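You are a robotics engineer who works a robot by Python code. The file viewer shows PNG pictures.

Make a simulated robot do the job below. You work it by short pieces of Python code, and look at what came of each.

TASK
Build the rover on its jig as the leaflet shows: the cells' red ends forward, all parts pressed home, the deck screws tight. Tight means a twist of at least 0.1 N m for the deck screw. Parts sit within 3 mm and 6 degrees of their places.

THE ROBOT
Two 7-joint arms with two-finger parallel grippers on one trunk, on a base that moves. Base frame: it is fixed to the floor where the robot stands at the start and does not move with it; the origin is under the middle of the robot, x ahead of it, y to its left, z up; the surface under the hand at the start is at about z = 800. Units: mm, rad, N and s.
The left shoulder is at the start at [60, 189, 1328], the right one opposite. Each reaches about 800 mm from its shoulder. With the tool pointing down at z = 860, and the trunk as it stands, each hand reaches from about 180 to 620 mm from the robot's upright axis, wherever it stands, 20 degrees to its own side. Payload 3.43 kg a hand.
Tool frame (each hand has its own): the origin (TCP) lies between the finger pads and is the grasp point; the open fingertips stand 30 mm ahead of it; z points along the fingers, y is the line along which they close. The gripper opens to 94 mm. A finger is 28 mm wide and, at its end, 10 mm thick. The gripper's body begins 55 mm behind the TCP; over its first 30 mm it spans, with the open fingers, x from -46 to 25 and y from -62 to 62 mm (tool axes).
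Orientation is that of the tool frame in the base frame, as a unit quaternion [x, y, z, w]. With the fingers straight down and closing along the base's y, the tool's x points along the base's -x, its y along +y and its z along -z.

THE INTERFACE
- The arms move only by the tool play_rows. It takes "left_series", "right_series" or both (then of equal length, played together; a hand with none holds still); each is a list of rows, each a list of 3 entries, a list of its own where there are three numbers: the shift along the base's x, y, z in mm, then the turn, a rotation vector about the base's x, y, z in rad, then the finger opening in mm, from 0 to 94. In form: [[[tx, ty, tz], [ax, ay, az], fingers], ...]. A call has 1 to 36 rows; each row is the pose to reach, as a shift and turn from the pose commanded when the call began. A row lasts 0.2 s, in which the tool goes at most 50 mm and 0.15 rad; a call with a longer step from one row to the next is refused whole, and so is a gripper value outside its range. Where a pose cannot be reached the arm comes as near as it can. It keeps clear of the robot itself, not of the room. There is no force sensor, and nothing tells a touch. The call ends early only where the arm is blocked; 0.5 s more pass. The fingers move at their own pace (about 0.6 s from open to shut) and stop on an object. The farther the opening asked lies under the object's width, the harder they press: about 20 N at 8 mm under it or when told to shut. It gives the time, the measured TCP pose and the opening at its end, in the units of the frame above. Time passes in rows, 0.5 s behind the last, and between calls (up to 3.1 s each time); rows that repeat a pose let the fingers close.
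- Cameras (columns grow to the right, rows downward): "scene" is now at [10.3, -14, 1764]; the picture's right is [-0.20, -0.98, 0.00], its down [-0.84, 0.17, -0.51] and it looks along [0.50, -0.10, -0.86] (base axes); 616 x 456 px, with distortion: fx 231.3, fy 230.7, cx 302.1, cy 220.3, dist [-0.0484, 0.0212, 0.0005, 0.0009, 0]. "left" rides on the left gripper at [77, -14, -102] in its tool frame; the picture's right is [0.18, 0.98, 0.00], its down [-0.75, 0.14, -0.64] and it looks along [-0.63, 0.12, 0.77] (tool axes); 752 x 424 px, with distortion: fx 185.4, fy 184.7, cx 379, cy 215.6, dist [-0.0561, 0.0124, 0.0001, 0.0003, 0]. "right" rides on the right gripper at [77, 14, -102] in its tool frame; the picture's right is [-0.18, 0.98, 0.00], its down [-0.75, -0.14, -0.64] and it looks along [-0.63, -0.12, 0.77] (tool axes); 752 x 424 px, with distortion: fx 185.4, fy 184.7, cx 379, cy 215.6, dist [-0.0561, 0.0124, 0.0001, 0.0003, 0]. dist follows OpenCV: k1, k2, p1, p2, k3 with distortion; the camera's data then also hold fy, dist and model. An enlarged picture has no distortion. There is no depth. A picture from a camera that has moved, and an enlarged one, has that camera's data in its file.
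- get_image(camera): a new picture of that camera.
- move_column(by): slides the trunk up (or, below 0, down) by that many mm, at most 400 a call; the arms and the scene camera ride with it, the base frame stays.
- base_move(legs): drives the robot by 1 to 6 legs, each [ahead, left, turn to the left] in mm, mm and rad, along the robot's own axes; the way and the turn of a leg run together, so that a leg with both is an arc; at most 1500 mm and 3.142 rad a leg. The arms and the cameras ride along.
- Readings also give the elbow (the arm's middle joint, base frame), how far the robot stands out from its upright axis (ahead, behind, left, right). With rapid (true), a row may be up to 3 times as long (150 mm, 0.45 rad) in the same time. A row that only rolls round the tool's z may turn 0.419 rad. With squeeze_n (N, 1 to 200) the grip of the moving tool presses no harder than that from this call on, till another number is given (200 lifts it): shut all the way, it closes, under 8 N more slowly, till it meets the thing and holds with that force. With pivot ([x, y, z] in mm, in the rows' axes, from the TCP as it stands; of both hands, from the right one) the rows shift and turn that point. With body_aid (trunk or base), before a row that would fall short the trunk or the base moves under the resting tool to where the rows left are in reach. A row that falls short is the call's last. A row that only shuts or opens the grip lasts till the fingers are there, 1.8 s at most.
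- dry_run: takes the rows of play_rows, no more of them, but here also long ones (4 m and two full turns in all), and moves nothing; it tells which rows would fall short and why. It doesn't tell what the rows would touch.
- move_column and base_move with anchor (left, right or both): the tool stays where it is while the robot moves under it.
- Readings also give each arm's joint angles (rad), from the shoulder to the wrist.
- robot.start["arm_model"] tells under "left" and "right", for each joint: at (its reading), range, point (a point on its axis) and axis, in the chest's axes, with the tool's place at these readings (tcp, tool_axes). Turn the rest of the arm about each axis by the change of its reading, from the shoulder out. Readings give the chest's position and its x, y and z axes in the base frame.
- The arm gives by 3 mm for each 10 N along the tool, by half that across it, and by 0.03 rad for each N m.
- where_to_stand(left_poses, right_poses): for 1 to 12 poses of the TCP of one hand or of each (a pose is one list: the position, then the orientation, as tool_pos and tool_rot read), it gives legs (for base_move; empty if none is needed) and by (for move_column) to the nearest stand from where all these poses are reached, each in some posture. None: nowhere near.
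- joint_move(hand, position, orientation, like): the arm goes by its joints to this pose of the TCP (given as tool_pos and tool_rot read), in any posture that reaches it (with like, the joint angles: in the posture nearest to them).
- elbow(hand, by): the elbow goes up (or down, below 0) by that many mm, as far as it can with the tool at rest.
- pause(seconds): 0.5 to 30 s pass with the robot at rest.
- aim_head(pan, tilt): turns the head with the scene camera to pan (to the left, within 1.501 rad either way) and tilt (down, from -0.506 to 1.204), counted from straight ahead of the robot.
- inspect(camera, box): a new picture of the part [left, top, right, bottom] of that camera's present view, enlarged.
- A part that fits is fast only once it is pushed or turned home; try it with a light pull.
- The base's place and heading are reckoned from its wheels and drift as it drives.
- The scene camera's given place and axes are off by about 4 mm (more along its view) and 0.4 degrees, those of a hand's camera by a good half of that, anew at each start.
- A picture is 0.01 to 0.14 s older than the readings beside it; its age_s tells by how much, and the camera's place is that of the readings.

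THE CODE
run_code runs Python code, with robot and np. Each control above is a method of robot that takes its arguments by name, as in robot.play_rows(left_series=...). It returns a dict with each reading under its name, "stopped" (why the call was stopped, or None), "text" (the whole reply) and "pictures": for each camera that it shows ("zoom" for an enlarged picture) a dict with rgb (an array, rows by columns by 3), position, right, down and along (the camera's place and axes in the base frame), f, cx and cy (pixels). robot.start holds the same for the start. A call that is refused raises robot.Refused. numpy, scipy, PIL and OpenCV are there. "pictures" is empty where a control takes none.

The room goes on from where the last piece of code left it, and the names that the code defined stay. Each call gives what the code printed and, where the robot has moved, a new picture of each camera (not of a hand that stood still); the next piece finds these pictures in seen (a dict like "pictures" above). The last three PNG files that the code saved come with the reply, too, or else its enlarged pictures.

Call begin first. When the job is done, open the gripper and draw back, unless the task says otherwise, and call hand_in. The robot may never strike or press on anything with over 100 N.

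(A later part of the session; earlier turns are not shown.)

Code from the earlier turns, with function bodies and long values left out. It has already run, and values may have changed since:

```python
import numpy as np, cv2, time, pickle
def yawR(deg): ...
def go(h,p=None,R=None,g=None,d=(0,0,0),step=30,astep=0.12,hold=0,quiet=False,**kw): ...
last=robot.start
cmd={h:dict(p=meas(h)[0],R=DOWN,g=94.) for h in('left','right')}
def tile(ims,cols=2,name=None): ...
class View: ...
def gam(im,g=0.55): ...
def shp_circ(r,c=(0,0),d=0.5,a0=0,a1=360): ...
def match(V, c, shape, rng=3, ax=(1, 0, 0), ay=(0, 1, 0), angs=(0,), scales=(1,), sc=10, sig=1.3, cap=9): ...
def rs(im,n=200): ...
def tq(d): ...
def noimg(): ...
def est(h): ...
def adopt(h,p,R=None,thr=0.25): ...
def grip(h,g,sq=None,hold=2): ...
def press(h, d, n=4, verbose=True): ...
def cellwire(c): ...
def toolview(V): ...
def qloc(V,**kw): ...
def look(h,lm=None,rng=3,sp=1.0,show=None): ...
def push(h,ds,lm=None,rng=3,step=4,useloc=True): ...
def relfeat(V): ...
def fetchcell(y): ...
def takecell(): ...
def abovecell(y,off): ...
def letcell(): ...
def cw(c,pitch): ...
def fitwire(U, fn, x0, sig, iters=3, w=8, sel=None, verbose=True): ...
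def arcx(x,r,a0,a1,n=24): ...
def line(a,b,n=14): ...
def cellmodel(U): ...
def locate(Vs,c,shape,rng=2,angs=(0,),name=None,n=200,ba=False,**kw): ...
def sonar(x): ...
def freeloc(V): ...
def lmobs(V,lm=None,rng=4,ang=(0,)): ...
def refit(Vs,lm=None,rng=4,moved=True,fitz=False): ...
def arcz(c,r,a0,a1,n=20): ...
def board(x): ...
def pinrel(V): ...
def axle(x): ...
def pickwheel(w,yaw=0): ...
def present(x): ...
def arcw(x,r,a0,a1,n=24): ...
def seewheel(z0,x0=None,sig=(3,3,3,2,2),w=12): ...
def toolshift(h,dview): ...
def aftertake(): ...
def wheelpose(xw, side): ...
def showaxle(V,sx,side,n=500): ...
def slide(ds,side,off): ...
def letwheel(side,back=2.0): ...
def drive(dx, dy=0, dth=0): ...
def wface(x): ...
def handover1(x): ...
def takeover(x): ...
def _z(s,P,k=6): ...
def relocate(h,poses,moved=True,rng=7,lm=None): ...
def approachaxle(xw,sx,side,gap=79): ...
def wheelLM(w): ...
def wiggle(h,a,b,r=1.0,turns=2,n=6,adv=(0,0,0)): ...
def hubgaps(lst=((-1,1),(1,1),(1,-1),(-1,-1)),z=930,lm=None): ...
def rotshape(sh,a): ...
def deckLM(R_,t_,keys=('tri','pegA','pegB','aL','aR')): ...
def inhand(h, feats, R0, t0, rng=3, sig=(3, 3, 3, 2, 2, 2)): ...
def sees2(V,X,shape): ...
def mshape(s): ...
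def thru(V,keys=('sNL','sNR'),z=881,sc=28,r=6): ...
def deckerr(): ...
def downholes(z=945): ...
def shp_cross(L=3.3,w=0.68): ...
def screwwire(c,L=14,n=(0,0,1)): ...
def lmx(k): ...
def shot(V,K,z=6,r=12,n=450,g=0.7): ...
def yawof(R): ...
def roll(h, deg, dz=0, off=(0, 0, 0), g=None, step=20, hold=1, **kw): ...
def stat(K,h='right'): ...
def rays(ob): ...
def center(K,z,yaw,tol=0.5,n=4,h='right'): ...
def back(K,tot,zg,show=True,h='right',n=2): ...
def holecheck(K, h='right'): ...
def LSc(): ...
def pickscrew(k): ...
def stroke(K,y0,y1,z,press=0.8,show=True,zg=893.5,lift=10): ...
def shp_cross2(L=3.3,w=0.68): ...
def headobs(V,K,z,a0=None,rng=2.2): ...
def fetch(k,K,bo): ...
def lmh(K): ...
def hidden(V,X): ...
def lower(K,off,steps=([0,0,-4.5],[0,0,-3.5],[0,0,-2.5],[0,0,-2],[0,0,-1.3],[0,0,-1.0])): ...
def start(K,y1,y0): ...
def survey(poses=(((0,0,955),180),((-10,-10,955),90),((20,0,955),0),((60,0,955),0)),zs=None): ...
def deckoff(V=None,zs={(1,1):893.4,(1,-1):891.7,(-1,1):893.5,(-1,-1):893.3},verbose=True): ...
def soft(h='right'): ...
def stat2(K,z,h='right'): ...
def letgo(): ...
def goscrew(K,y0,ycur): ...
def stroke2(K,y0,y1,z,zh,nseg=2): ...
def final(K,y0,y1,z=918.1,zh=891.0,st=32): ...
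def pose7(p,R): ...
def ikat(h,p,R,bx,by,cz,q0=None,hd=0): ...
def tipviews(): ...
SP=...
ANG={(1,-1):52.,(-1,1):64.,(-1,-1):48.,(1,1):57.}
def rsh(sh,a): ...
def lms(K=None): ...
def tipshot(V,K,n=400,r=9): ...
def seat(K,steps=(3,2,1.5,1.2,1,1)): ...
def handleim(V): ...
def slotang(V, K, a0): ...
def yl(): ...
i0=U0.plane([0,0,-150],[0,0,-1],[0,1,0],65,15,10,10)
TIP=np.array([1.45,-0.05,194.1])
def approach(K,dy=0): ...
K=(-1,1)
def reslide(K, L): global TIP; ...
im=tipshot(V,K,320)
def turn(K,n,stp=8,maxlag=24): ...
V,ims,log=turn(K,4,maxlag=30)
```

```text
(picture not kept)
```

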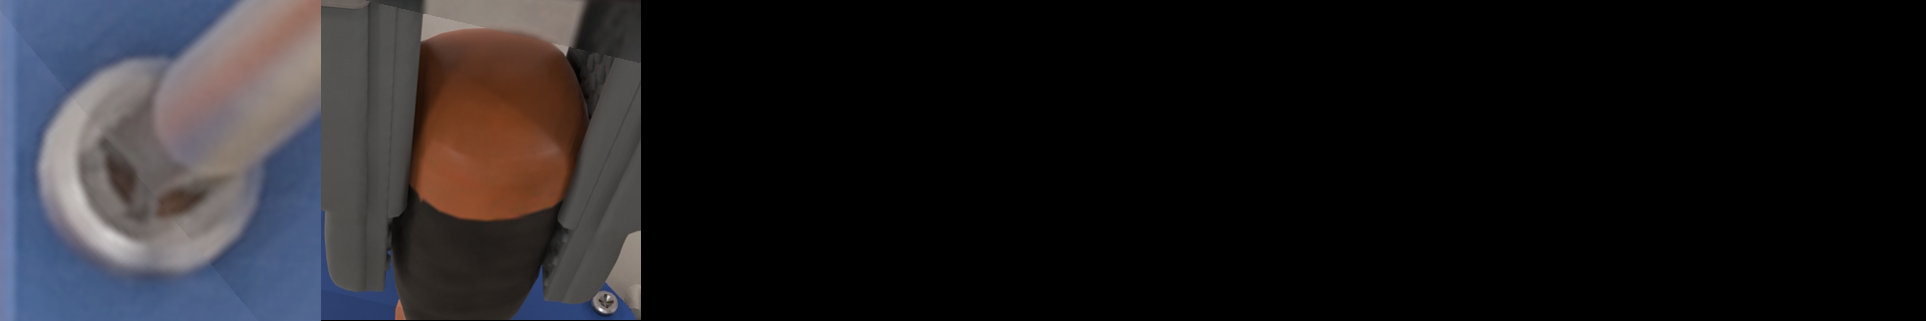

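```python
def slotang(V,K,a0,w=30):
    c=SP[K]; cam=(V.o-c)[:2]; cam/=np.linalg.norm(cam); ca=np.degrees(np.arctan2(cam[1],cam[0]))
    P,_,_,sc,im=match(V,c-[0,0,3.2],shp_circ(5.3,a0=ca-115,a1=ca+115,d=0.4),1.8); c=P+[0,0,3.2]; best=[]
    for a in np.arange(a0-w,a0+w+1,1.5):
        sh=rsh(shp_cross2(),a); sh=sh[(sh[:,:2]@cam)>-0.8]
        P,_,_,sc,im=match(V,c,sh,0.4,sc=14); best.append((sc,a))
    return max(best)
print(slotang(V,K,-20))
V,ims,log=turn(K,3,maxlag=45); tile(ims+[handleim(V)],6,'a.png')
```

```text
(0.33911508321762085, np.float64(5.5))
  tip-head [-1.09  0.97 -3.68] lag 1.7 yaw -47.3 yawlag 0.55 gap 29.8 slot -4 (0.33) behind 44
  tip-head [-0.6   0.4  -4.39] lag 1.0 yaw -55.6 yawlag 0.24 gap 29.8 slot -12 (0.32) behind 44
  tip-head [-1.36  1.25 -3.56] lag 1.8 yaw -63.5 yawlag 0.54 gap 29.8 slot -18 (0.31) behind 45
at 2070 s; pictures: scene, right, n.png, a.png
```

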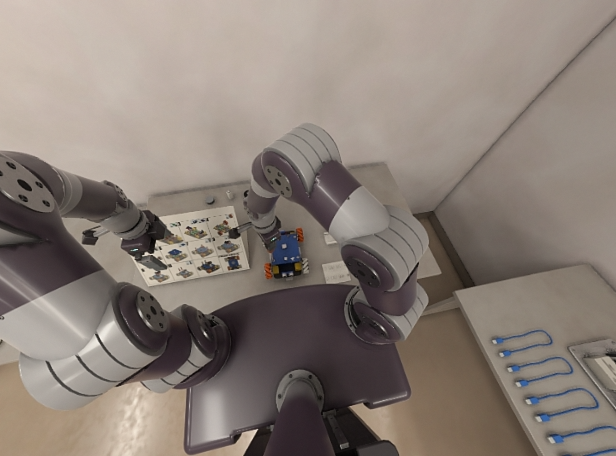

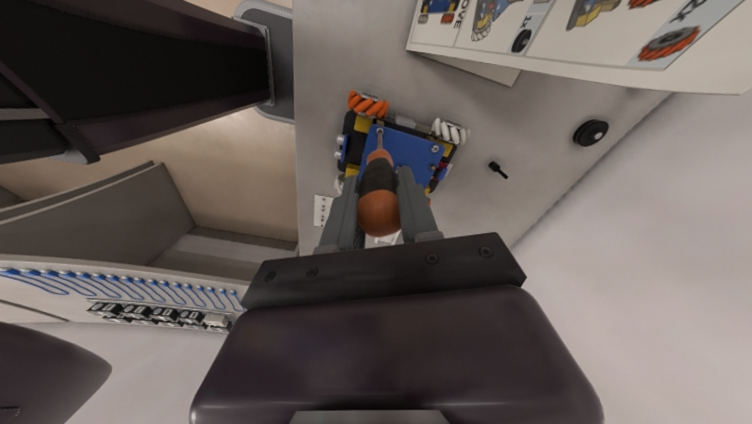

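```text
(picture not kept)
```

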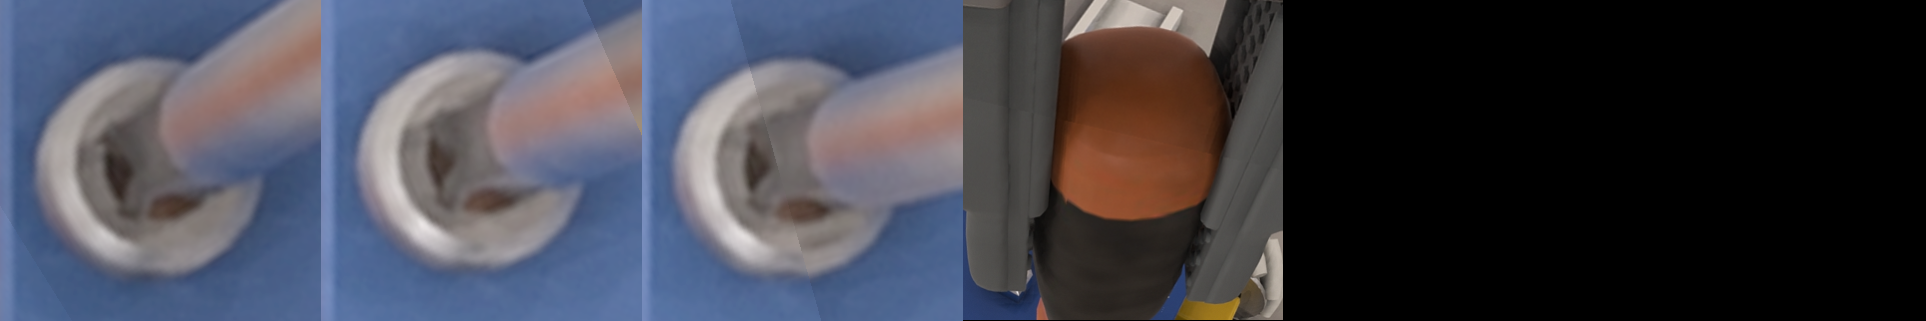

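```python
def turn2(K,n,stp=10,gapmax=31):
    ims=[]
    for i in range(n):
        roll('right',-stp,off=[0.6,0.1,0],step=2.5,hold=0); V=View('right'); E=qloc(V,lm=lms(K),sp=1.0); t=V.p+V.R.apply(TIP); lag=V.p[2]-cmd['right']['p'][2]
        V.cover([SP[K]],6,80); y=yawof(V.R)
        print('  tip-head',t-SP[K],'lag %.1f'%lag,'yaw %.1f'%y,'yawlag %.2f'%np.degrees((V.R0*cmd['right']['R'].inv()).as_rotvec())[2],'gap',V.gap,'j7',last['right_joint angles'][6])
        ims.append(np.vstack([gam(toolview(V).plane([-TIP[0],TIP[1],-TIP[2]+3.3],[0,-1,0],[1,0,0],7.99,7.99,20),0.6)[:319,:319],handleim(V)[:319,:319]]))
        if V.gap>gapmax or t[2]-SP[K][2]>-1.8: break
    return V,ims
go('right',d=[0.6,-0.5,-0.5],quiet=True,free=False,check=False)
V,ims=turn2(K,6); tile(ims,6,'a.png')
```

```text
tip-head [-0.6   0.66 -3.85] lag 2.0 yaw -73.2 yawlag 0.68 gap 30.3 j7 1.922
  tip-head [-0.43  0.54 -3.99] lag 1.9 yaw -82.9 yawlag 1.06 gap 30.3 j7 2.093
  tip-head [ 0.05  0.71 -4.3 ] lag 1.6 yaw -93.4 yawlag 0.42 gap 30.0 j7 2.288
  tip-head [-0.39 -0.7  -3.88] lag 2.0 yaw -103.4 yawlag 0.45 gap 31.4 j7 2.461
at 2077 s; pictures: scene, right, n.png, a.png
```

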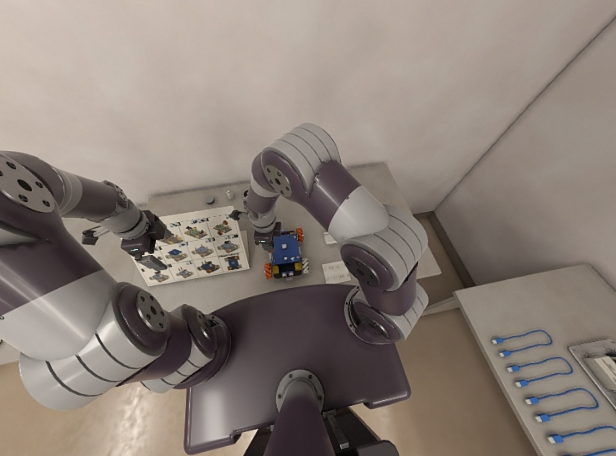

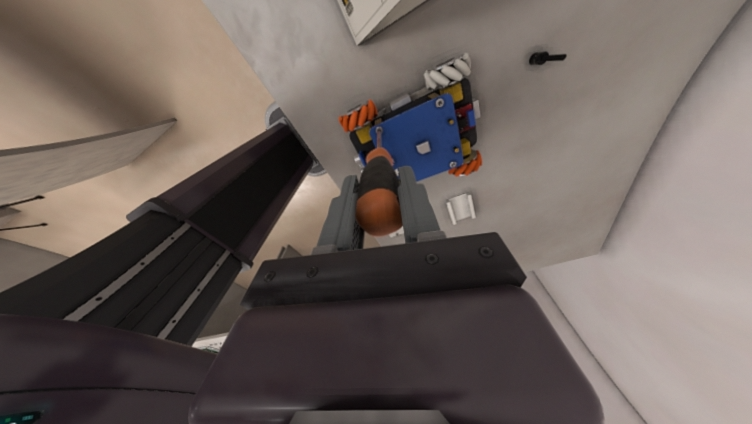

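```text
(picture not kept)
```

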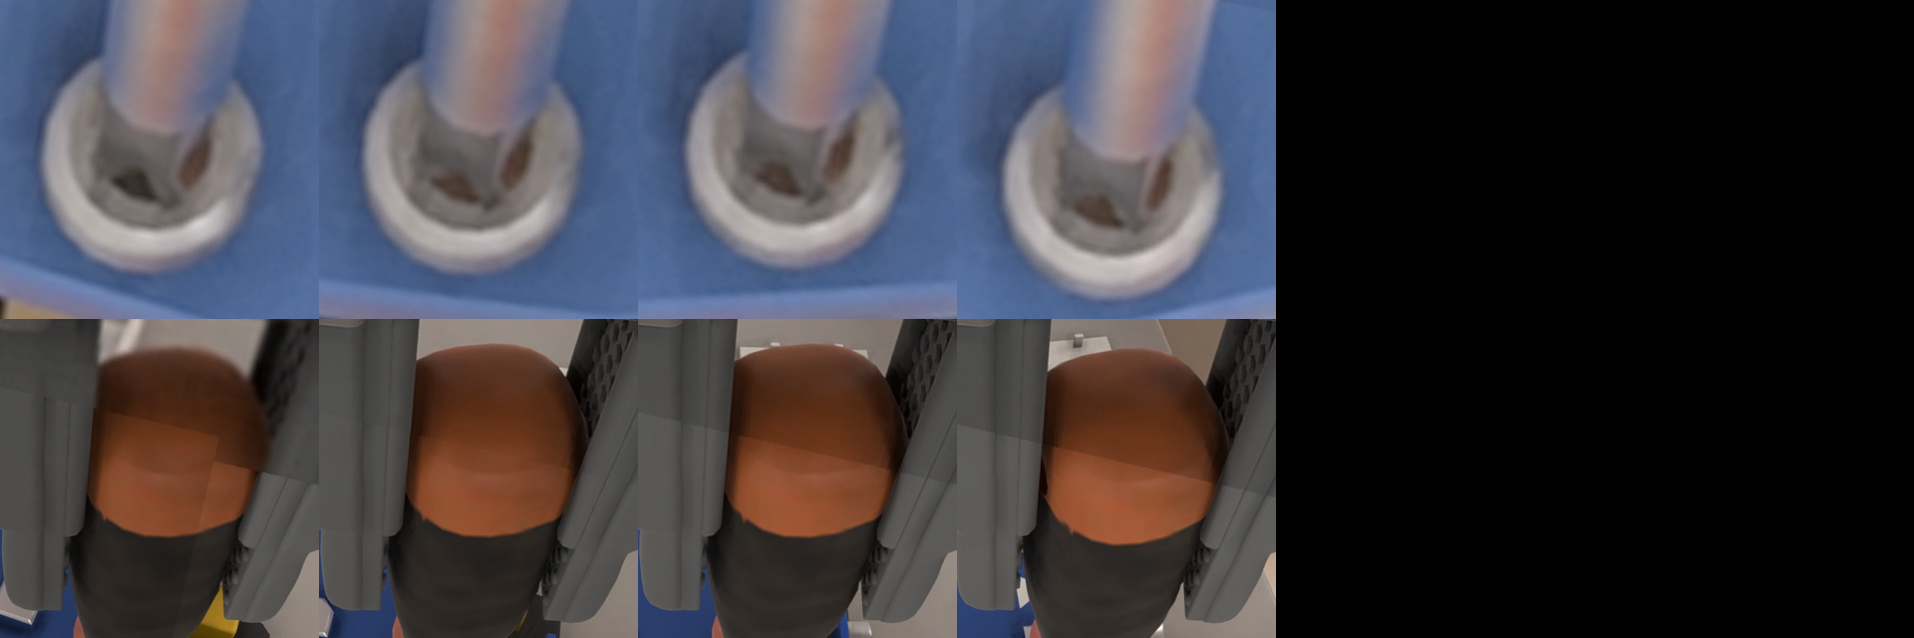

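```python
def unload(K,back=26):
    roll('right',back,off=[0.6,0.1,0],step=4); V=View('right'); qloc(V,lm=lms(K),sp=1.0); print('gap',V.gap,'lag',V.p[2]-cmd['right']['p'][2])
    global TIP
    t=V.p+V.R.apply(TIP); TIP=TIP+V.R.inv().apply(SP[K]-[0,0,3.2]-t); print('TIP',TIP)
    grip('right',0,200)
    go('right',d=[0,0,16],quiet=True,free=False,check=False,step=4)
def readang(K):
    e,T=est('right'); adopt('right',e,T)
    go('right',p=SP[K]+[25,-8,TIP[2]+18],R=yawR(20),quiet=True,free=False)
    V=look('right',lms(K)); P,a,sc,im=headobs(V,K,890.6); print(K,P,a,round(sc,2)); ANG[K]=a
    V.cover([V.p+V.R.apply([0,0,s]) for s in (100,150,189)],6,40)
    return V,rs(im,300),toolview(V).plane([0,0,-150],[0,0,-1],[0,1,0],65,15,10,10)
unload(K); V,im,i3=readang(K); tile([gam(i0,0.7),gam(i3,0.7),im],1,'a.png')
```

```text
gap 29.4 lag 1.1264921183351362
TIP [  2.27   0.02 185.08]
right gap 29.3
(-1, 1) [-45.61  49.32 890.6 ] 14.0 0.35
at 2085 s; pictures: scene, right, n.png, a.png
```

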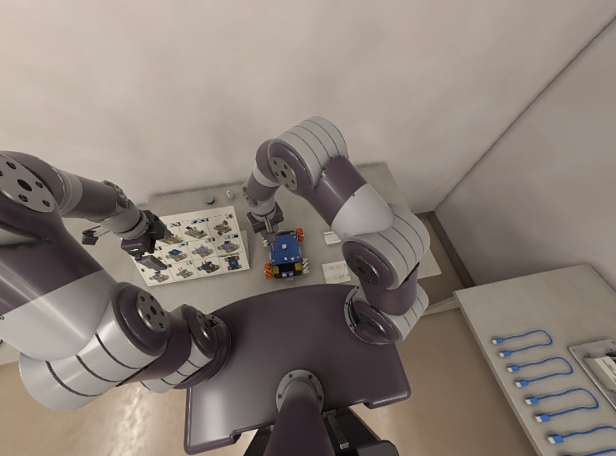

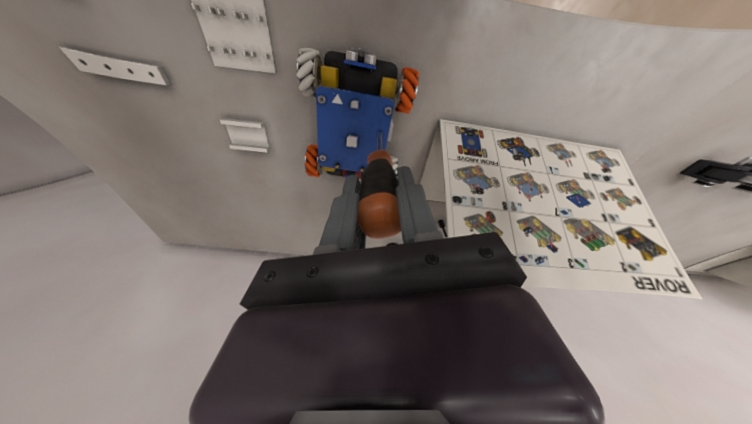

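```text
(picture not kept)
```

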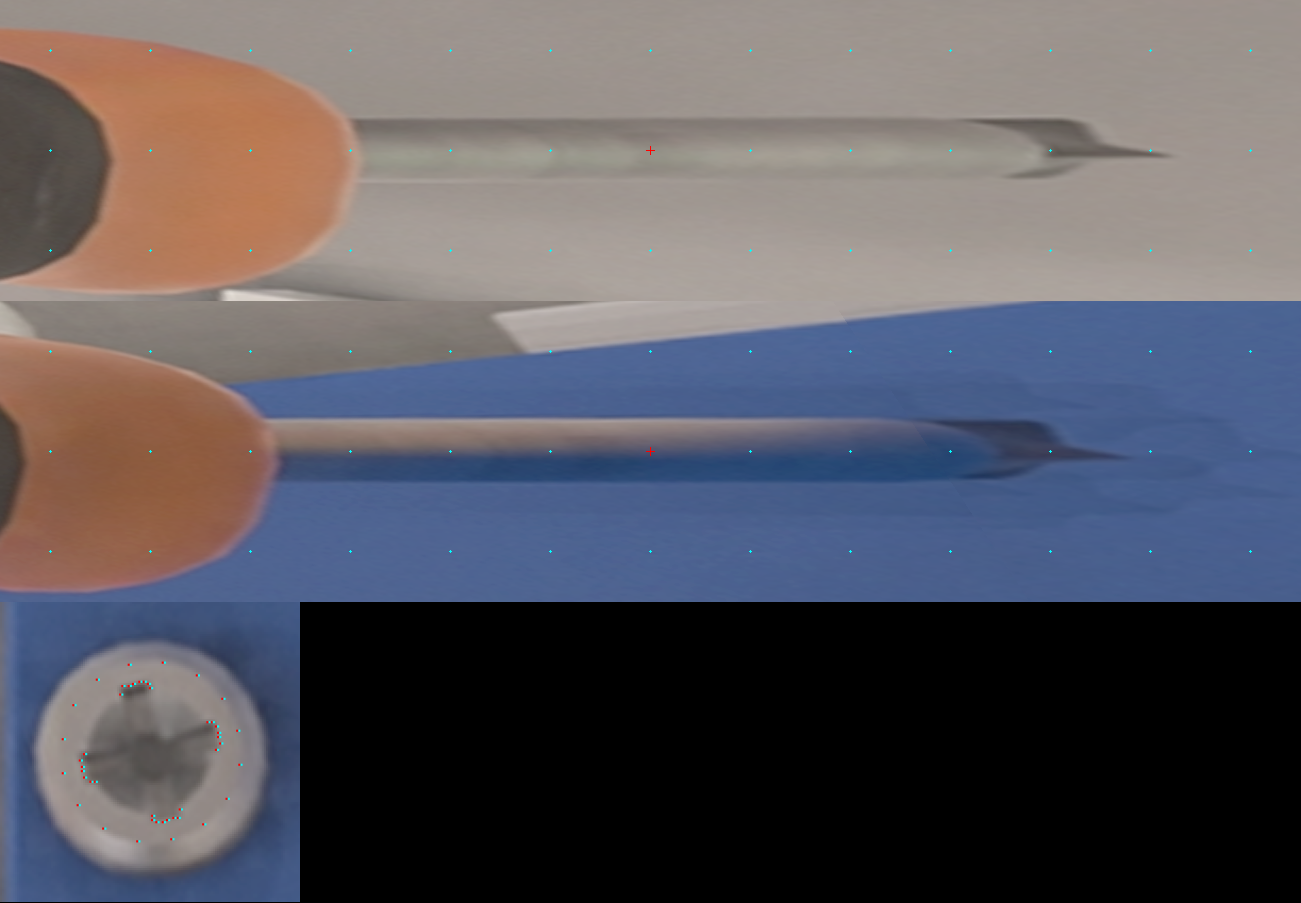

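```python
TIP=np.array([2.2,0.05,184.])
K=(-1,-1)
V=approach(K,90); im=tipshot(V,K,320)
V,ims=seat(K); tile([im]+ims[-5:],6,'a.png')
```

```text
refit yaw 0.12 t [ 0.22 -0.95  0.  ] res [0.08 0.07 0.08 0.09 0.09 0.11 0.12 0.07 0.09] [['tri', 'pegA', 'pegB', 'aL', 'aR', 'S1-1', 'S-11', 'S-1-1', 'S11']]
servo 6 err [-0.31 -0.19  0.04] rot [0.01 0.22 0.01] tcp [ -46.58  -46.98 1077.39] loc {'tri': 0.64, 'pegA': 0.63, 'pegB': 0.59, 'aL': 0.51, 'aR': 0.52, 'S1-1': 0.49, 'S-11': 0.32, 'S11': 0.45} gap 28.9
  tip-head [ 0.44 -0.75 -0.45] lag 0.0 yaw 138.0 gap 28.9
  tip-head [ 0.41 -0.33 -0.55] lag 1.9 yaw 138.0 gap 28.8
  tip-head [ 0.56 -0.25 -0.8 ] lag 3.2 yaw 137.9 gap 28.8
at 2102 s; pictures: scene, right, n.png, a.png
```

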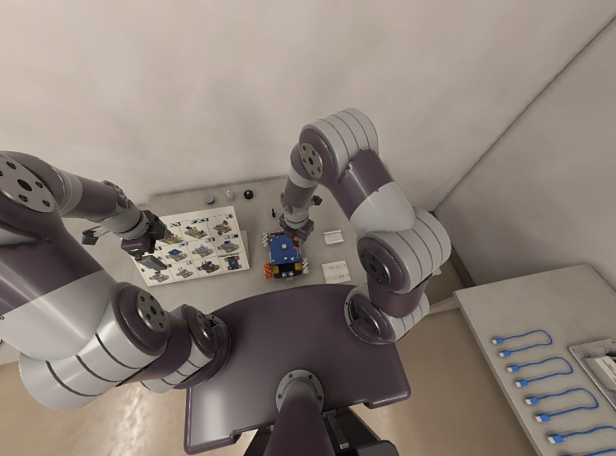

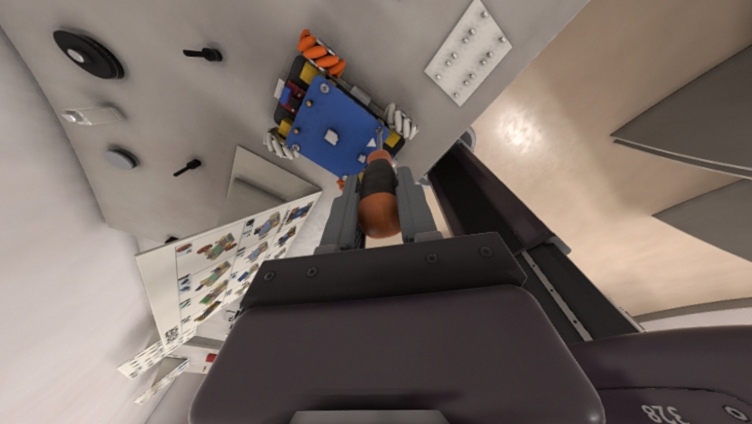

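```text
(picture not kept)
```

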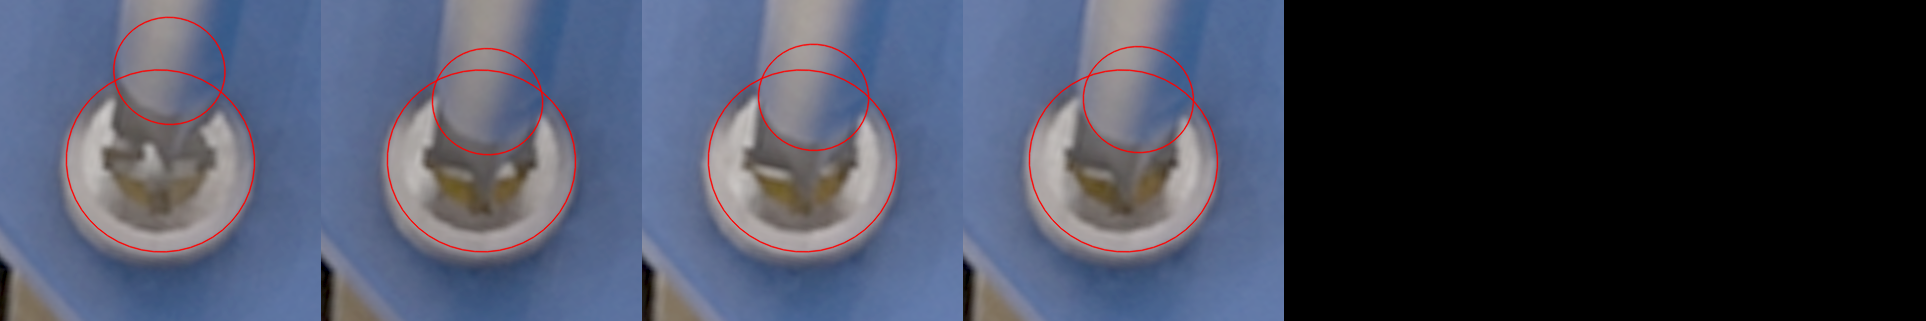

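```python
def chk(K):
    V=View('right'); qloc(V,lm=lms(K),sp=1.0); t=V.p+V.R.apply(TIP); lag=V.p[2]-cmd['right']['p'][2]
    print('  tip-head',t-SP[K],'lag %.1f'%lag,'yaw %.1f'%yawof(V.R),'gap',V.gap); return V,tipshot(V,K,320)
ims=[]
go('right',d=[-0.6,0.4,0.3],quiet=True,free=False,check=False); V,im=chk(K); ims.append(im)
for d in (-8,14,-6):
    roll('right',d,off=[1.5,0,0],step=3); V,im=chk(K); ims.append(im)
tile(ims,6,'a.png')
```

```text
tip-head [ 0.01  0.27 -1.2 ] lag 2.5 yaw 138.0 gap 28.8
  tip-head [ 0.07  0.39 -1.38] lag 2.3 yaw 130.5 gap 28.8
  tip-head [ 0.52 -0.05 -1.26] lag 2.4 yaw 144.2 gap 28.8
  tip-head [ 0.42  0.19 -1.17] lag 2.5 yaw 138.2 gap 28.8
at 2107 s; pictures: scene, n.png, a.png
```

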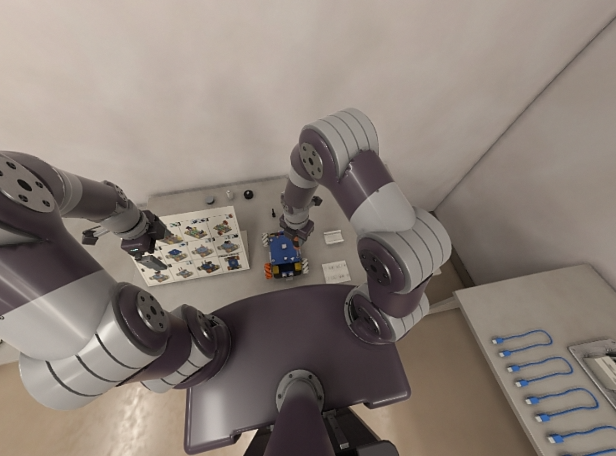

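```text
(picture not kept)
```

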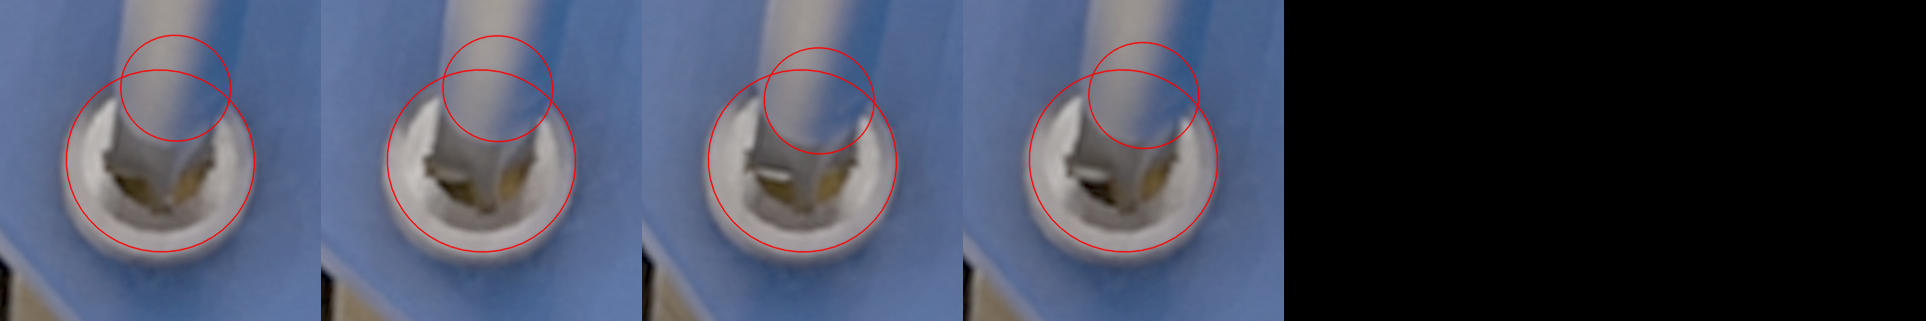

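```python
V,im=chk(K); TIP=TIP+V.R.inv().apply(SP[K]-[0,0,3.1]-(V.p+V.R.apply(TIP))); print(TIP)
go('right',d=[0,0,0.5],quiet=True,free=False,check=False)
grip('right',0,7)
def turn2(K,n,stp=10,gapmax=30.9):
    ims=[]
    for i in range(n):
        roll('right',-stp,off=[TIP[0]*0.7,0,0],step=2.5,hold=0); V=View('right'); E=qloc(V,lm=lms(K),sp=1.0); t=V.p+V.R.apply(TIP); lag=V.p[2]-cmd['right']['p'][2]
        V.cover([SP[K]],6,80); y=yawof(V.R)
        print('  tip-head',t-SP[K],'lag %.1f'%lag,'yaw %.1f'%y,'yawlag %.2f'%np.degrees((V.R0*cmd['right']['R'].inv()).as_rotvec())[2],'gap',V.gap)
        ims.append(gam(toolview(V).plane([-TIP[0],TIP[1],-TIP[2]+3.3],[0,-1,0],[1,0,0],7.99,7.99,15),0.6))
        if V.gap>gapmax or t[2]-SP[K][2]>-1.6: break
        if lag<1.3: go('right',d=[0,0,-0.6],quiet=True,free=False,check=False)
    return V,ims
V,ims=turn2(K,14,12); tile(ims,7,'a.png')
```

```text
tip-head [ 0.48  0.21 -1.15] lag 2.5 yaw 138.2 gap 28.8
[  1.97   0.53 185.95]
right gap 28.9
  tip-head [-0.05  0.01 -3.13] lag 2.0 yaw 126.6 yawlag 0.45 gap 29.1
  tip-head [-0.35  0.01 -3.23] lag 1.9 yaw 114.3 yawlag 0.16 gap 28.9
  tip-head [-0.55  0.61 -4.13] lag 1.0 yaw 102.5 yawlag 0.39 gap 28.9
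  tip-head [-0.91  1.04 -3.63] lag 2.1 yaw 90.5 yawlag 0.36 gap 28.9
  tip-head [-0.68  0.65 -3.33] lag 2.4 yaw 78.4 yawlag 0.30 gap 28.9
  tip-head [-0.52  0.66 -3.27] lag 2.4 yaw 66.7 yawlag 0.61 gap 29.0
  tip-head [-0.93  0.54 -3.25] lag 2.4 yaw 54.4 yawlag 0.33 gap 29.0
  tip-head [-0.4   1.49 -3.62] lag 2.1 yaw 42.6 yawlag 0.58 gap 29.4
  tip-head [-0.15  2.3  -3.76] lag 1.9 yaw 30.6 yawlag 0.58 gap 29.7
  tip-head [ 0.08  2.11 -3.61] lag 2.1 yaw 18.5 yawlag 0.46 gap 29.9
  tip-head [-1.05  1.19 -3.76] lag 1.9 yaw 6.7 yawlag 0.47 gap 31.4
at 2130 s; pictures: scene, right, n.png, a.png
```

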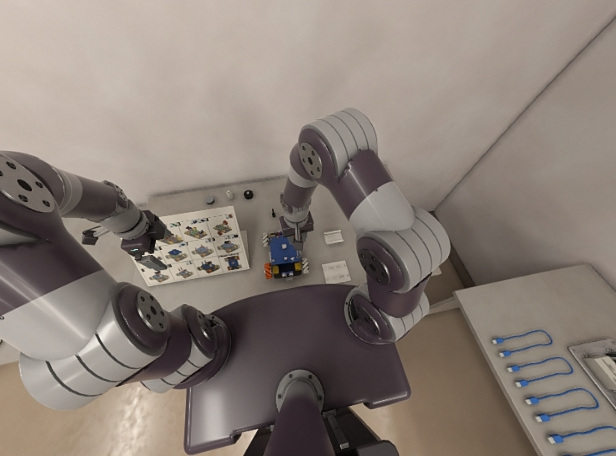

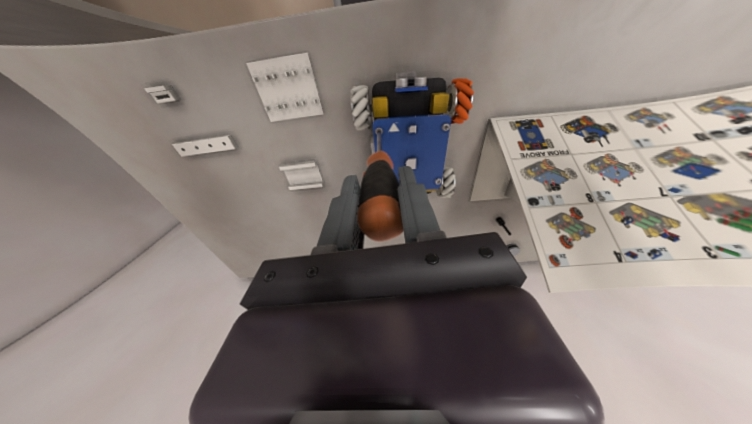

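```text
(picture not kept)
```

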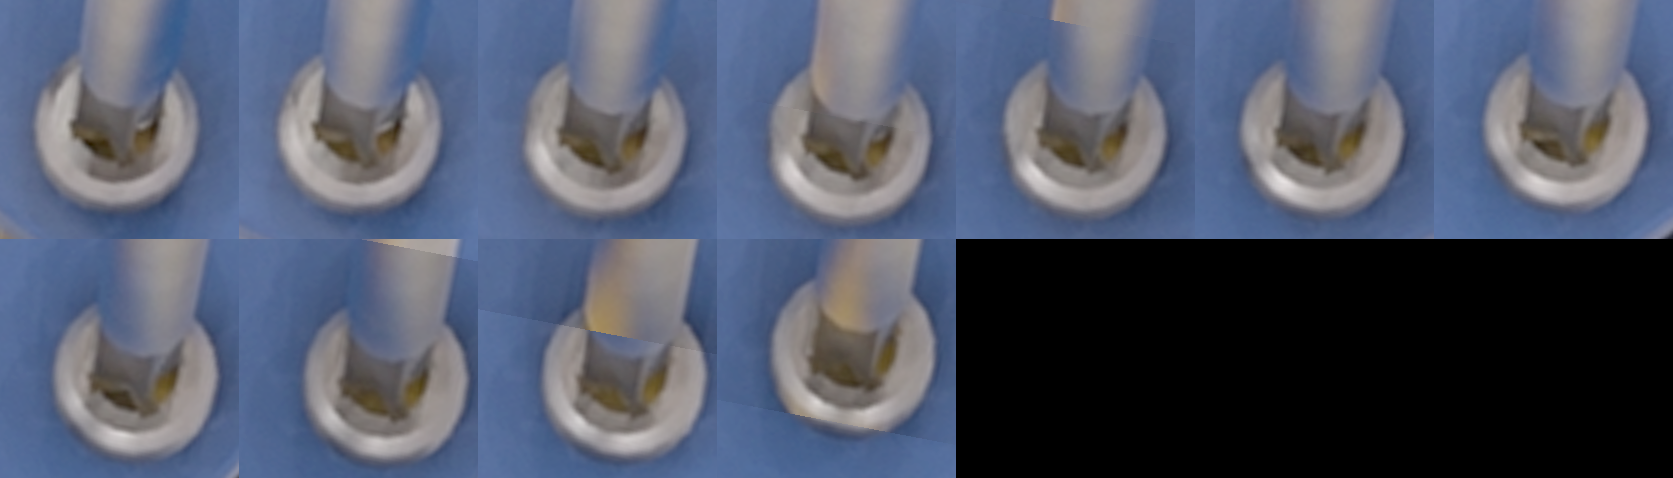

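```python
unload(K); V,im0,i3=readang(K)
K=(1,1)
V=approach(K,90); im=tipshot(V,K,320)
V,ims=seat(K); tile([im0,im]+ims[-4:],6,'a.png')
```

```text
gap 29.4 lag 1.8237052107640466
TIP [  2.32  -0.21 185.28]
right gap 29.1
(-1, -1) [-45.46 -48.02 890.6 ] 33.0 0.41
refit yaw -0.09 t [0.53 0.45 0.  ] res [0.13 0.1  0.13 0.06 0.11 0.15 0.14 0.07 0.15] [['tri', 'pegA', 'pegB', 'aL', 'aR', 'S1-1', 'S-11', 'S-1-1', 'S11']]
servo 8 err [-0.1   0.03 -0.11] rot [-0.28  0.19 -0.23] tcp [  42.73   51.5  1078.52] loc {'tri': 0.63, 'pegA': 0.62, 'pegB': 0.59, 'aL': 0.51, 'aR': 0.53, 'S1-1': 0.43, 'S-11': 0.55, 'S-1-1': 0.41} gap 29.1
  tip-head [-0.37 -0.68 -0.6 ] lag 0.0 yaw 146.8 gap 29.1
  tip-head [ 0.27  0.3  -2.19] lag 0.4 yaw 146.7 gap 29.1
  tip-head [ 0.26  0.32 -2.4 ] lag 1.7 yaw 146.7 gap 29.1
  tip-head [ 0.22  0.29 -2.54] lag 2.8 yaw 146.7 gap 29.1
at 2155 s; pictures: scene, right, n.png, a.png
```

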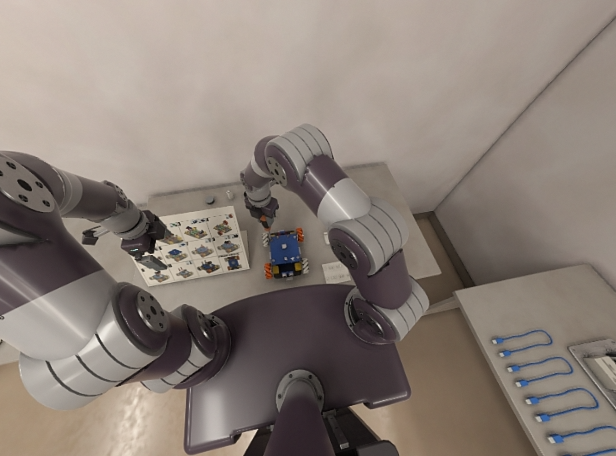

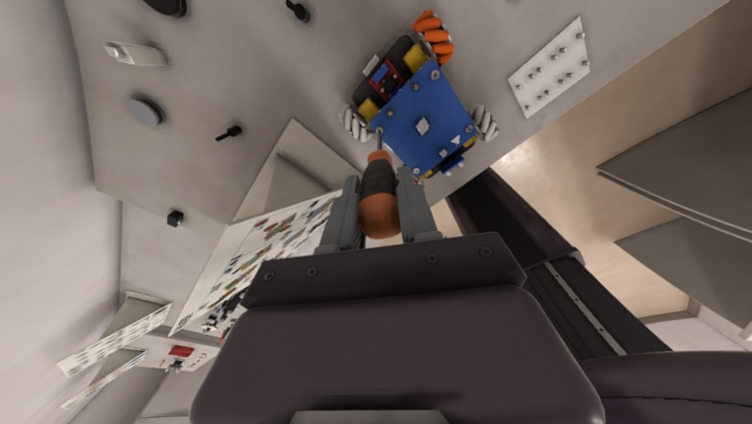

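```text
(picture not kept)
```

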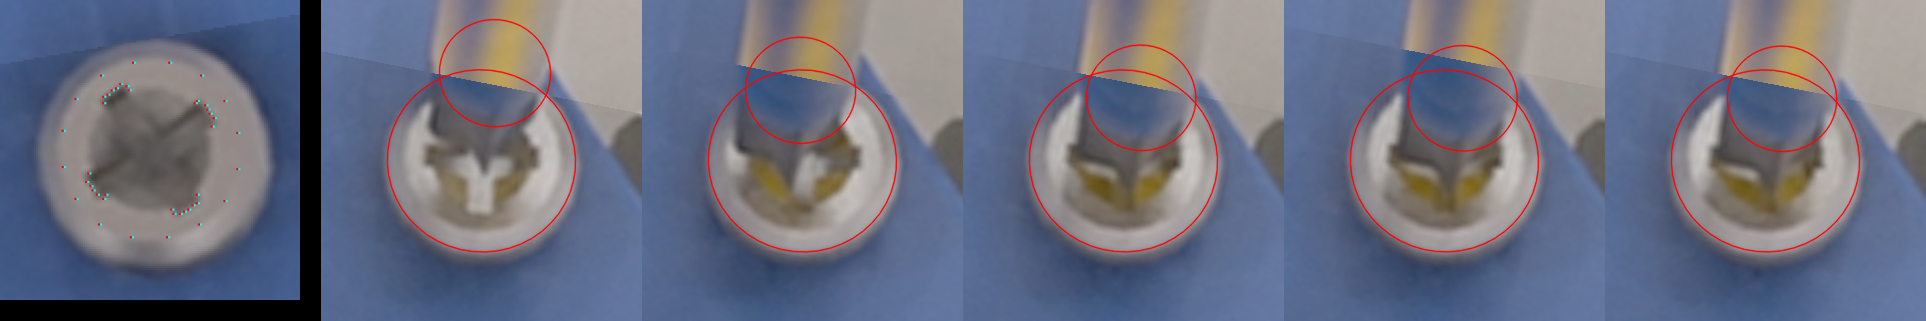

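```python
def tighten(K,n=14):
    global TIP
    V,im=chk(K); TIP=TIP+V.R.inv().apply(SP[K]-[0,0,3.1]-(V.p+V.R.apply(TIP))); print(TIP)
    go('right',d=[0,0,V.p[2]-cmd['right']['p'][2]-2.0],quiet=True,free=False,check=False)
    grip('right',0,7)
    V,ims=turn2(K,n,12); return V,ims
V,ims=tighten(K); tile(ims,7,'a.png')
```

```text
tip-head [ 0.23  0.28 -2.6 ] lag 2.7 yaw 146.7 gap 29.1
[  2.28   0.15 185.78]
right gap 29.3
  tip-head [ 0.17 -0.15 -3.96] lag 1.1 yaw 135.1 yawlag 0.35 gap 29.3
  tip-head [-0.14 -0.03 -3.68] lag 2.0 yaw 123.1 yawlag 0.26 gap 29.4
  tip-head [ 0.36 -0.69 -3.8 ] lag 1.9 yaw 111.0 yawlag 0.33 gap 29.3
  tip-head [-0.13 -0.95 -4.27] lag 1.4 yaw 99.1 yawlag 0.33 gap 29.3
  tip-head [-0.28 -0.75 -4.19] lag 1.5 yaw 87.2 yawlag 0.31 gap 29.3
  tip-head [-0.35 -0.77 -4.21] lag 1.5 yaw 75.2 yawlag 0.26 gap 29.3
  tip-head [-0.44 -0.36 -4.27] lag 1.4 yaw 63.2 yawlag 0.40 gap 29.3
  tip-head [-0.4  -0.03 -4.37] lag 1.3 yaw 51.6 yawlag 0.72 gap 29.3
  tip-head [-0.67 -0.1  -4.44] lag 1.2 yaw 39.4 yawlag 0.46 gap 29.3
  tip-head [-0.45  0.13 -4.33] lag 1.9 yaw 27.6 yawlag 0.65 gap 29.8
  tip-head [ 0.12  0.27 -4.39] lag 1.9 yaw 15.5 yawlag 0.59 gap 30.7
  tip-head [-0.01  0.34 -4.49] lag 1.8 yaw 3.7 yawlag 0.67 gap 31.6
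at 2179 s; pictures: scene, right, n.png, a.png
```

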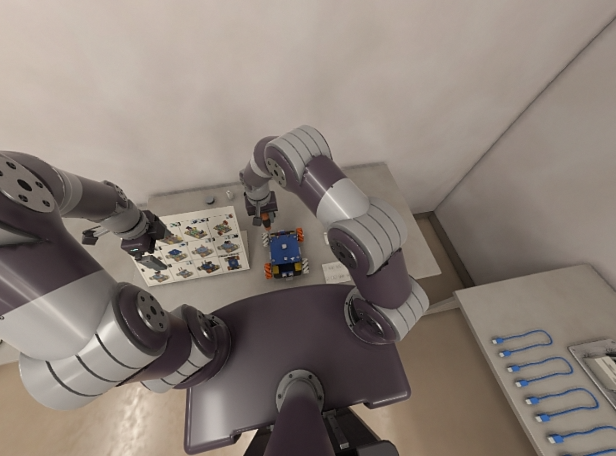

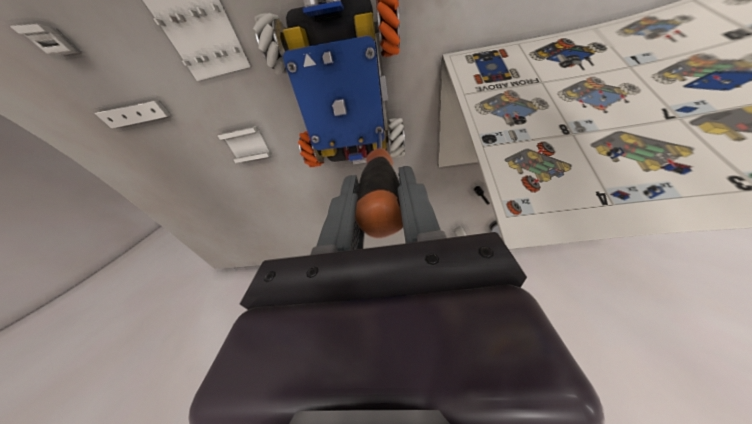

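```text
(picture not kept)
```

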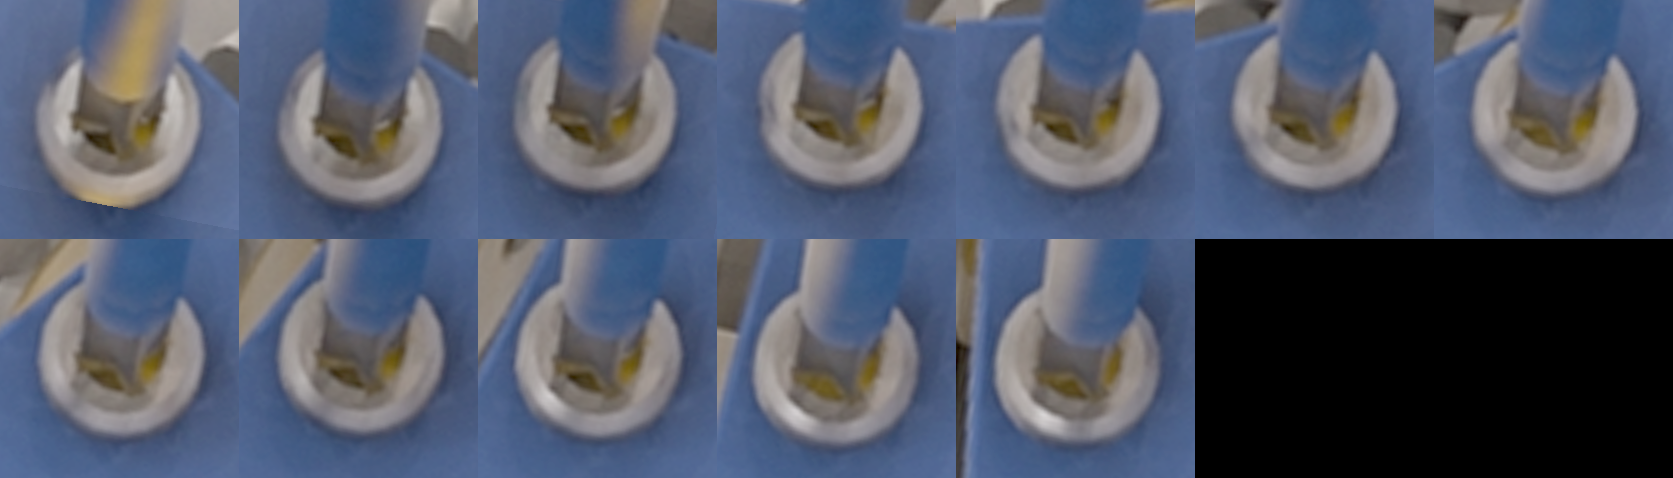

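```python
unload(K); V,im0,i3=readang(K)
K=(1,-1)
V=approach(K,0); im=tipshot(V,K,320)
V,ims=seat(K); tile([im0,im]+ims[-4:],6,'a.png')
```

```text
gap 29.7 lag 1.776495773179704
TIP [  2.46  -0.17 184.47]
right gap 29.3
(1, 1) [ 44.12  49.72 890.6 ] 31.0 0.38
refit yaw 0.31 t [-1.15  0.1   0.  ] res [0.1  0.2  0.04 0.12 0.13 0.11] [['tri', 'pegA', 'pegB', 'S1-1', 'S-11', 'S-1-1']]
servo 2 err [-0.12 -0.02 -0.18] rot [ 0.01 -0.19  0.39] tcp [  43.92  -45.87 1077.65] loc {'tri': 0.66, 'pegA': 0.63, 'pegB': 0.61, 'aL': 0.05, 'aR': 0.17, 'S-11': 0.46, 'S-1-1': 0.57} gap 29.1
  tip-head [-0.2  -0.34 -0.16] lag 0.5 yaw 79.4 gap 29.1
  tip-head [ 0.03  0.28 -2.28] lag 0.4 yaw 79.4 gap 29.1
  tip-head [ 0.03  0.28 -2.45] lag 1.7 yaw 79.4 gap 29.1
  tip-head [ 0.04  0.37 -2.61] lag 2.8 yaw 79.4 gap 29.1
at 2197 s; pictures: scene, right, n.png, a.png
```

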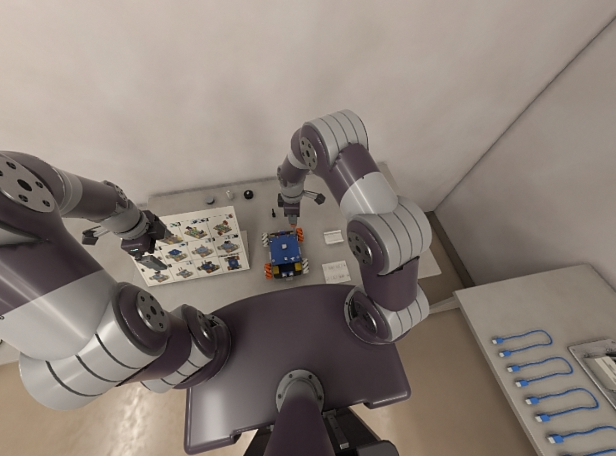

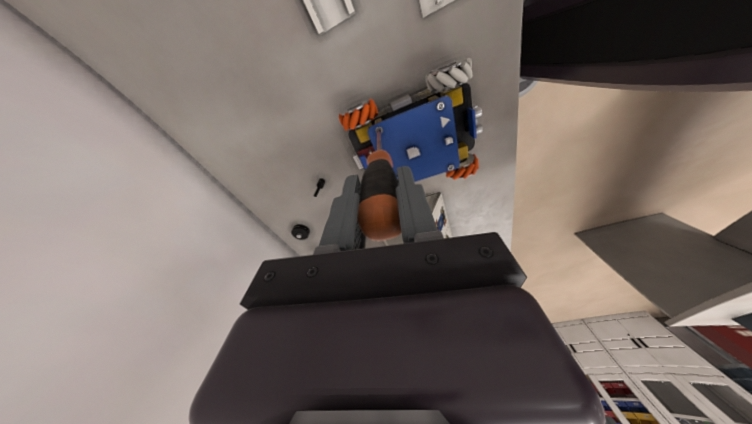

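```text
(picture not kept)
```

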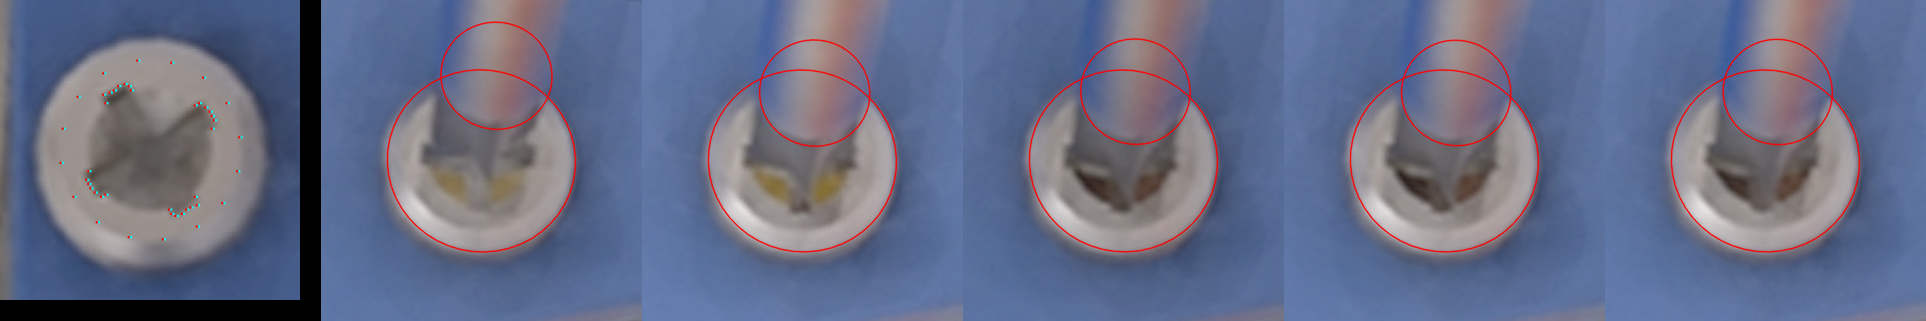

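```python
V,ims=tighten(K,9); tile(ims,7,'a.png')
```

```text
tip-head [ 0.04  0.37 -2.61] lag 2.8 yaw 79.4 gap 29.1
[  2.83  -0.2  184.96]
right gap 29.1
  tip-head [-0.56 -0.3  -3.44] lag 1.7 yaw 67.2 yawlag -0.27 gap 29.2
  tip-head [-1.76 -2.27 -3.48] lag 1.6 yaw 55.1 yawlag -0.41 gap 29.4
  tip-head [-2.26 -1.68 -3.44] lag 1.6 yaw 43.2 yawlag -0.35 gap 29.4
  tip-head [-1.34 -0.56 -3.39] lag 1.7 yaw 31.5 yawlag -0.36 gap 29.6
  tip-head [-0.58  0.67 -3.28] lag 1.8 yaw 19.4 yawlag -0.44 gap 29.6
  tip-head [-0.47  1.04 -3.48] lag 1.6 yaw 7.5 yawlag -0.21 gap 29.6
  tip-head [-0.22  0.61 -3.26] lag 1.8 yaw -4.7 yawlag -0.49 gap 30.3
  tip-head [-0.73  0.48 -3.47] lag 1.6 yaw -16.5 yawlag -0.33 gap 32.3
at 2214 s; pictures: scene, right, n.png, a.png
```

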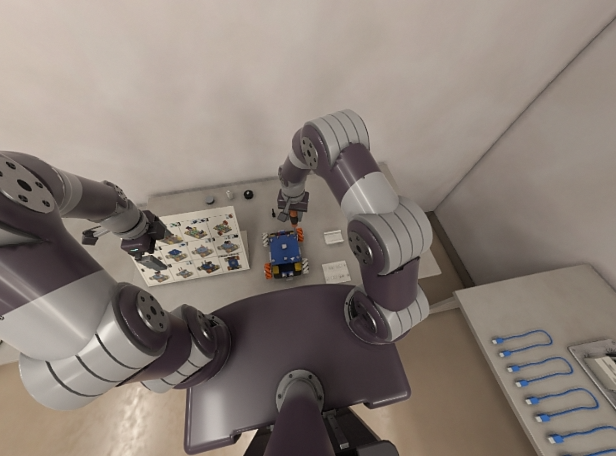

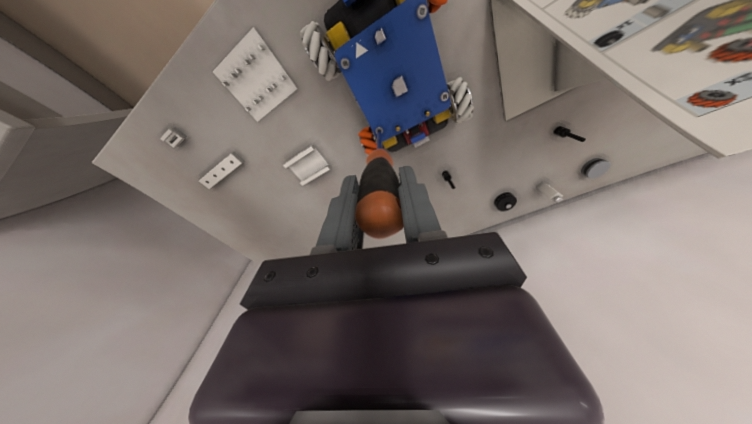

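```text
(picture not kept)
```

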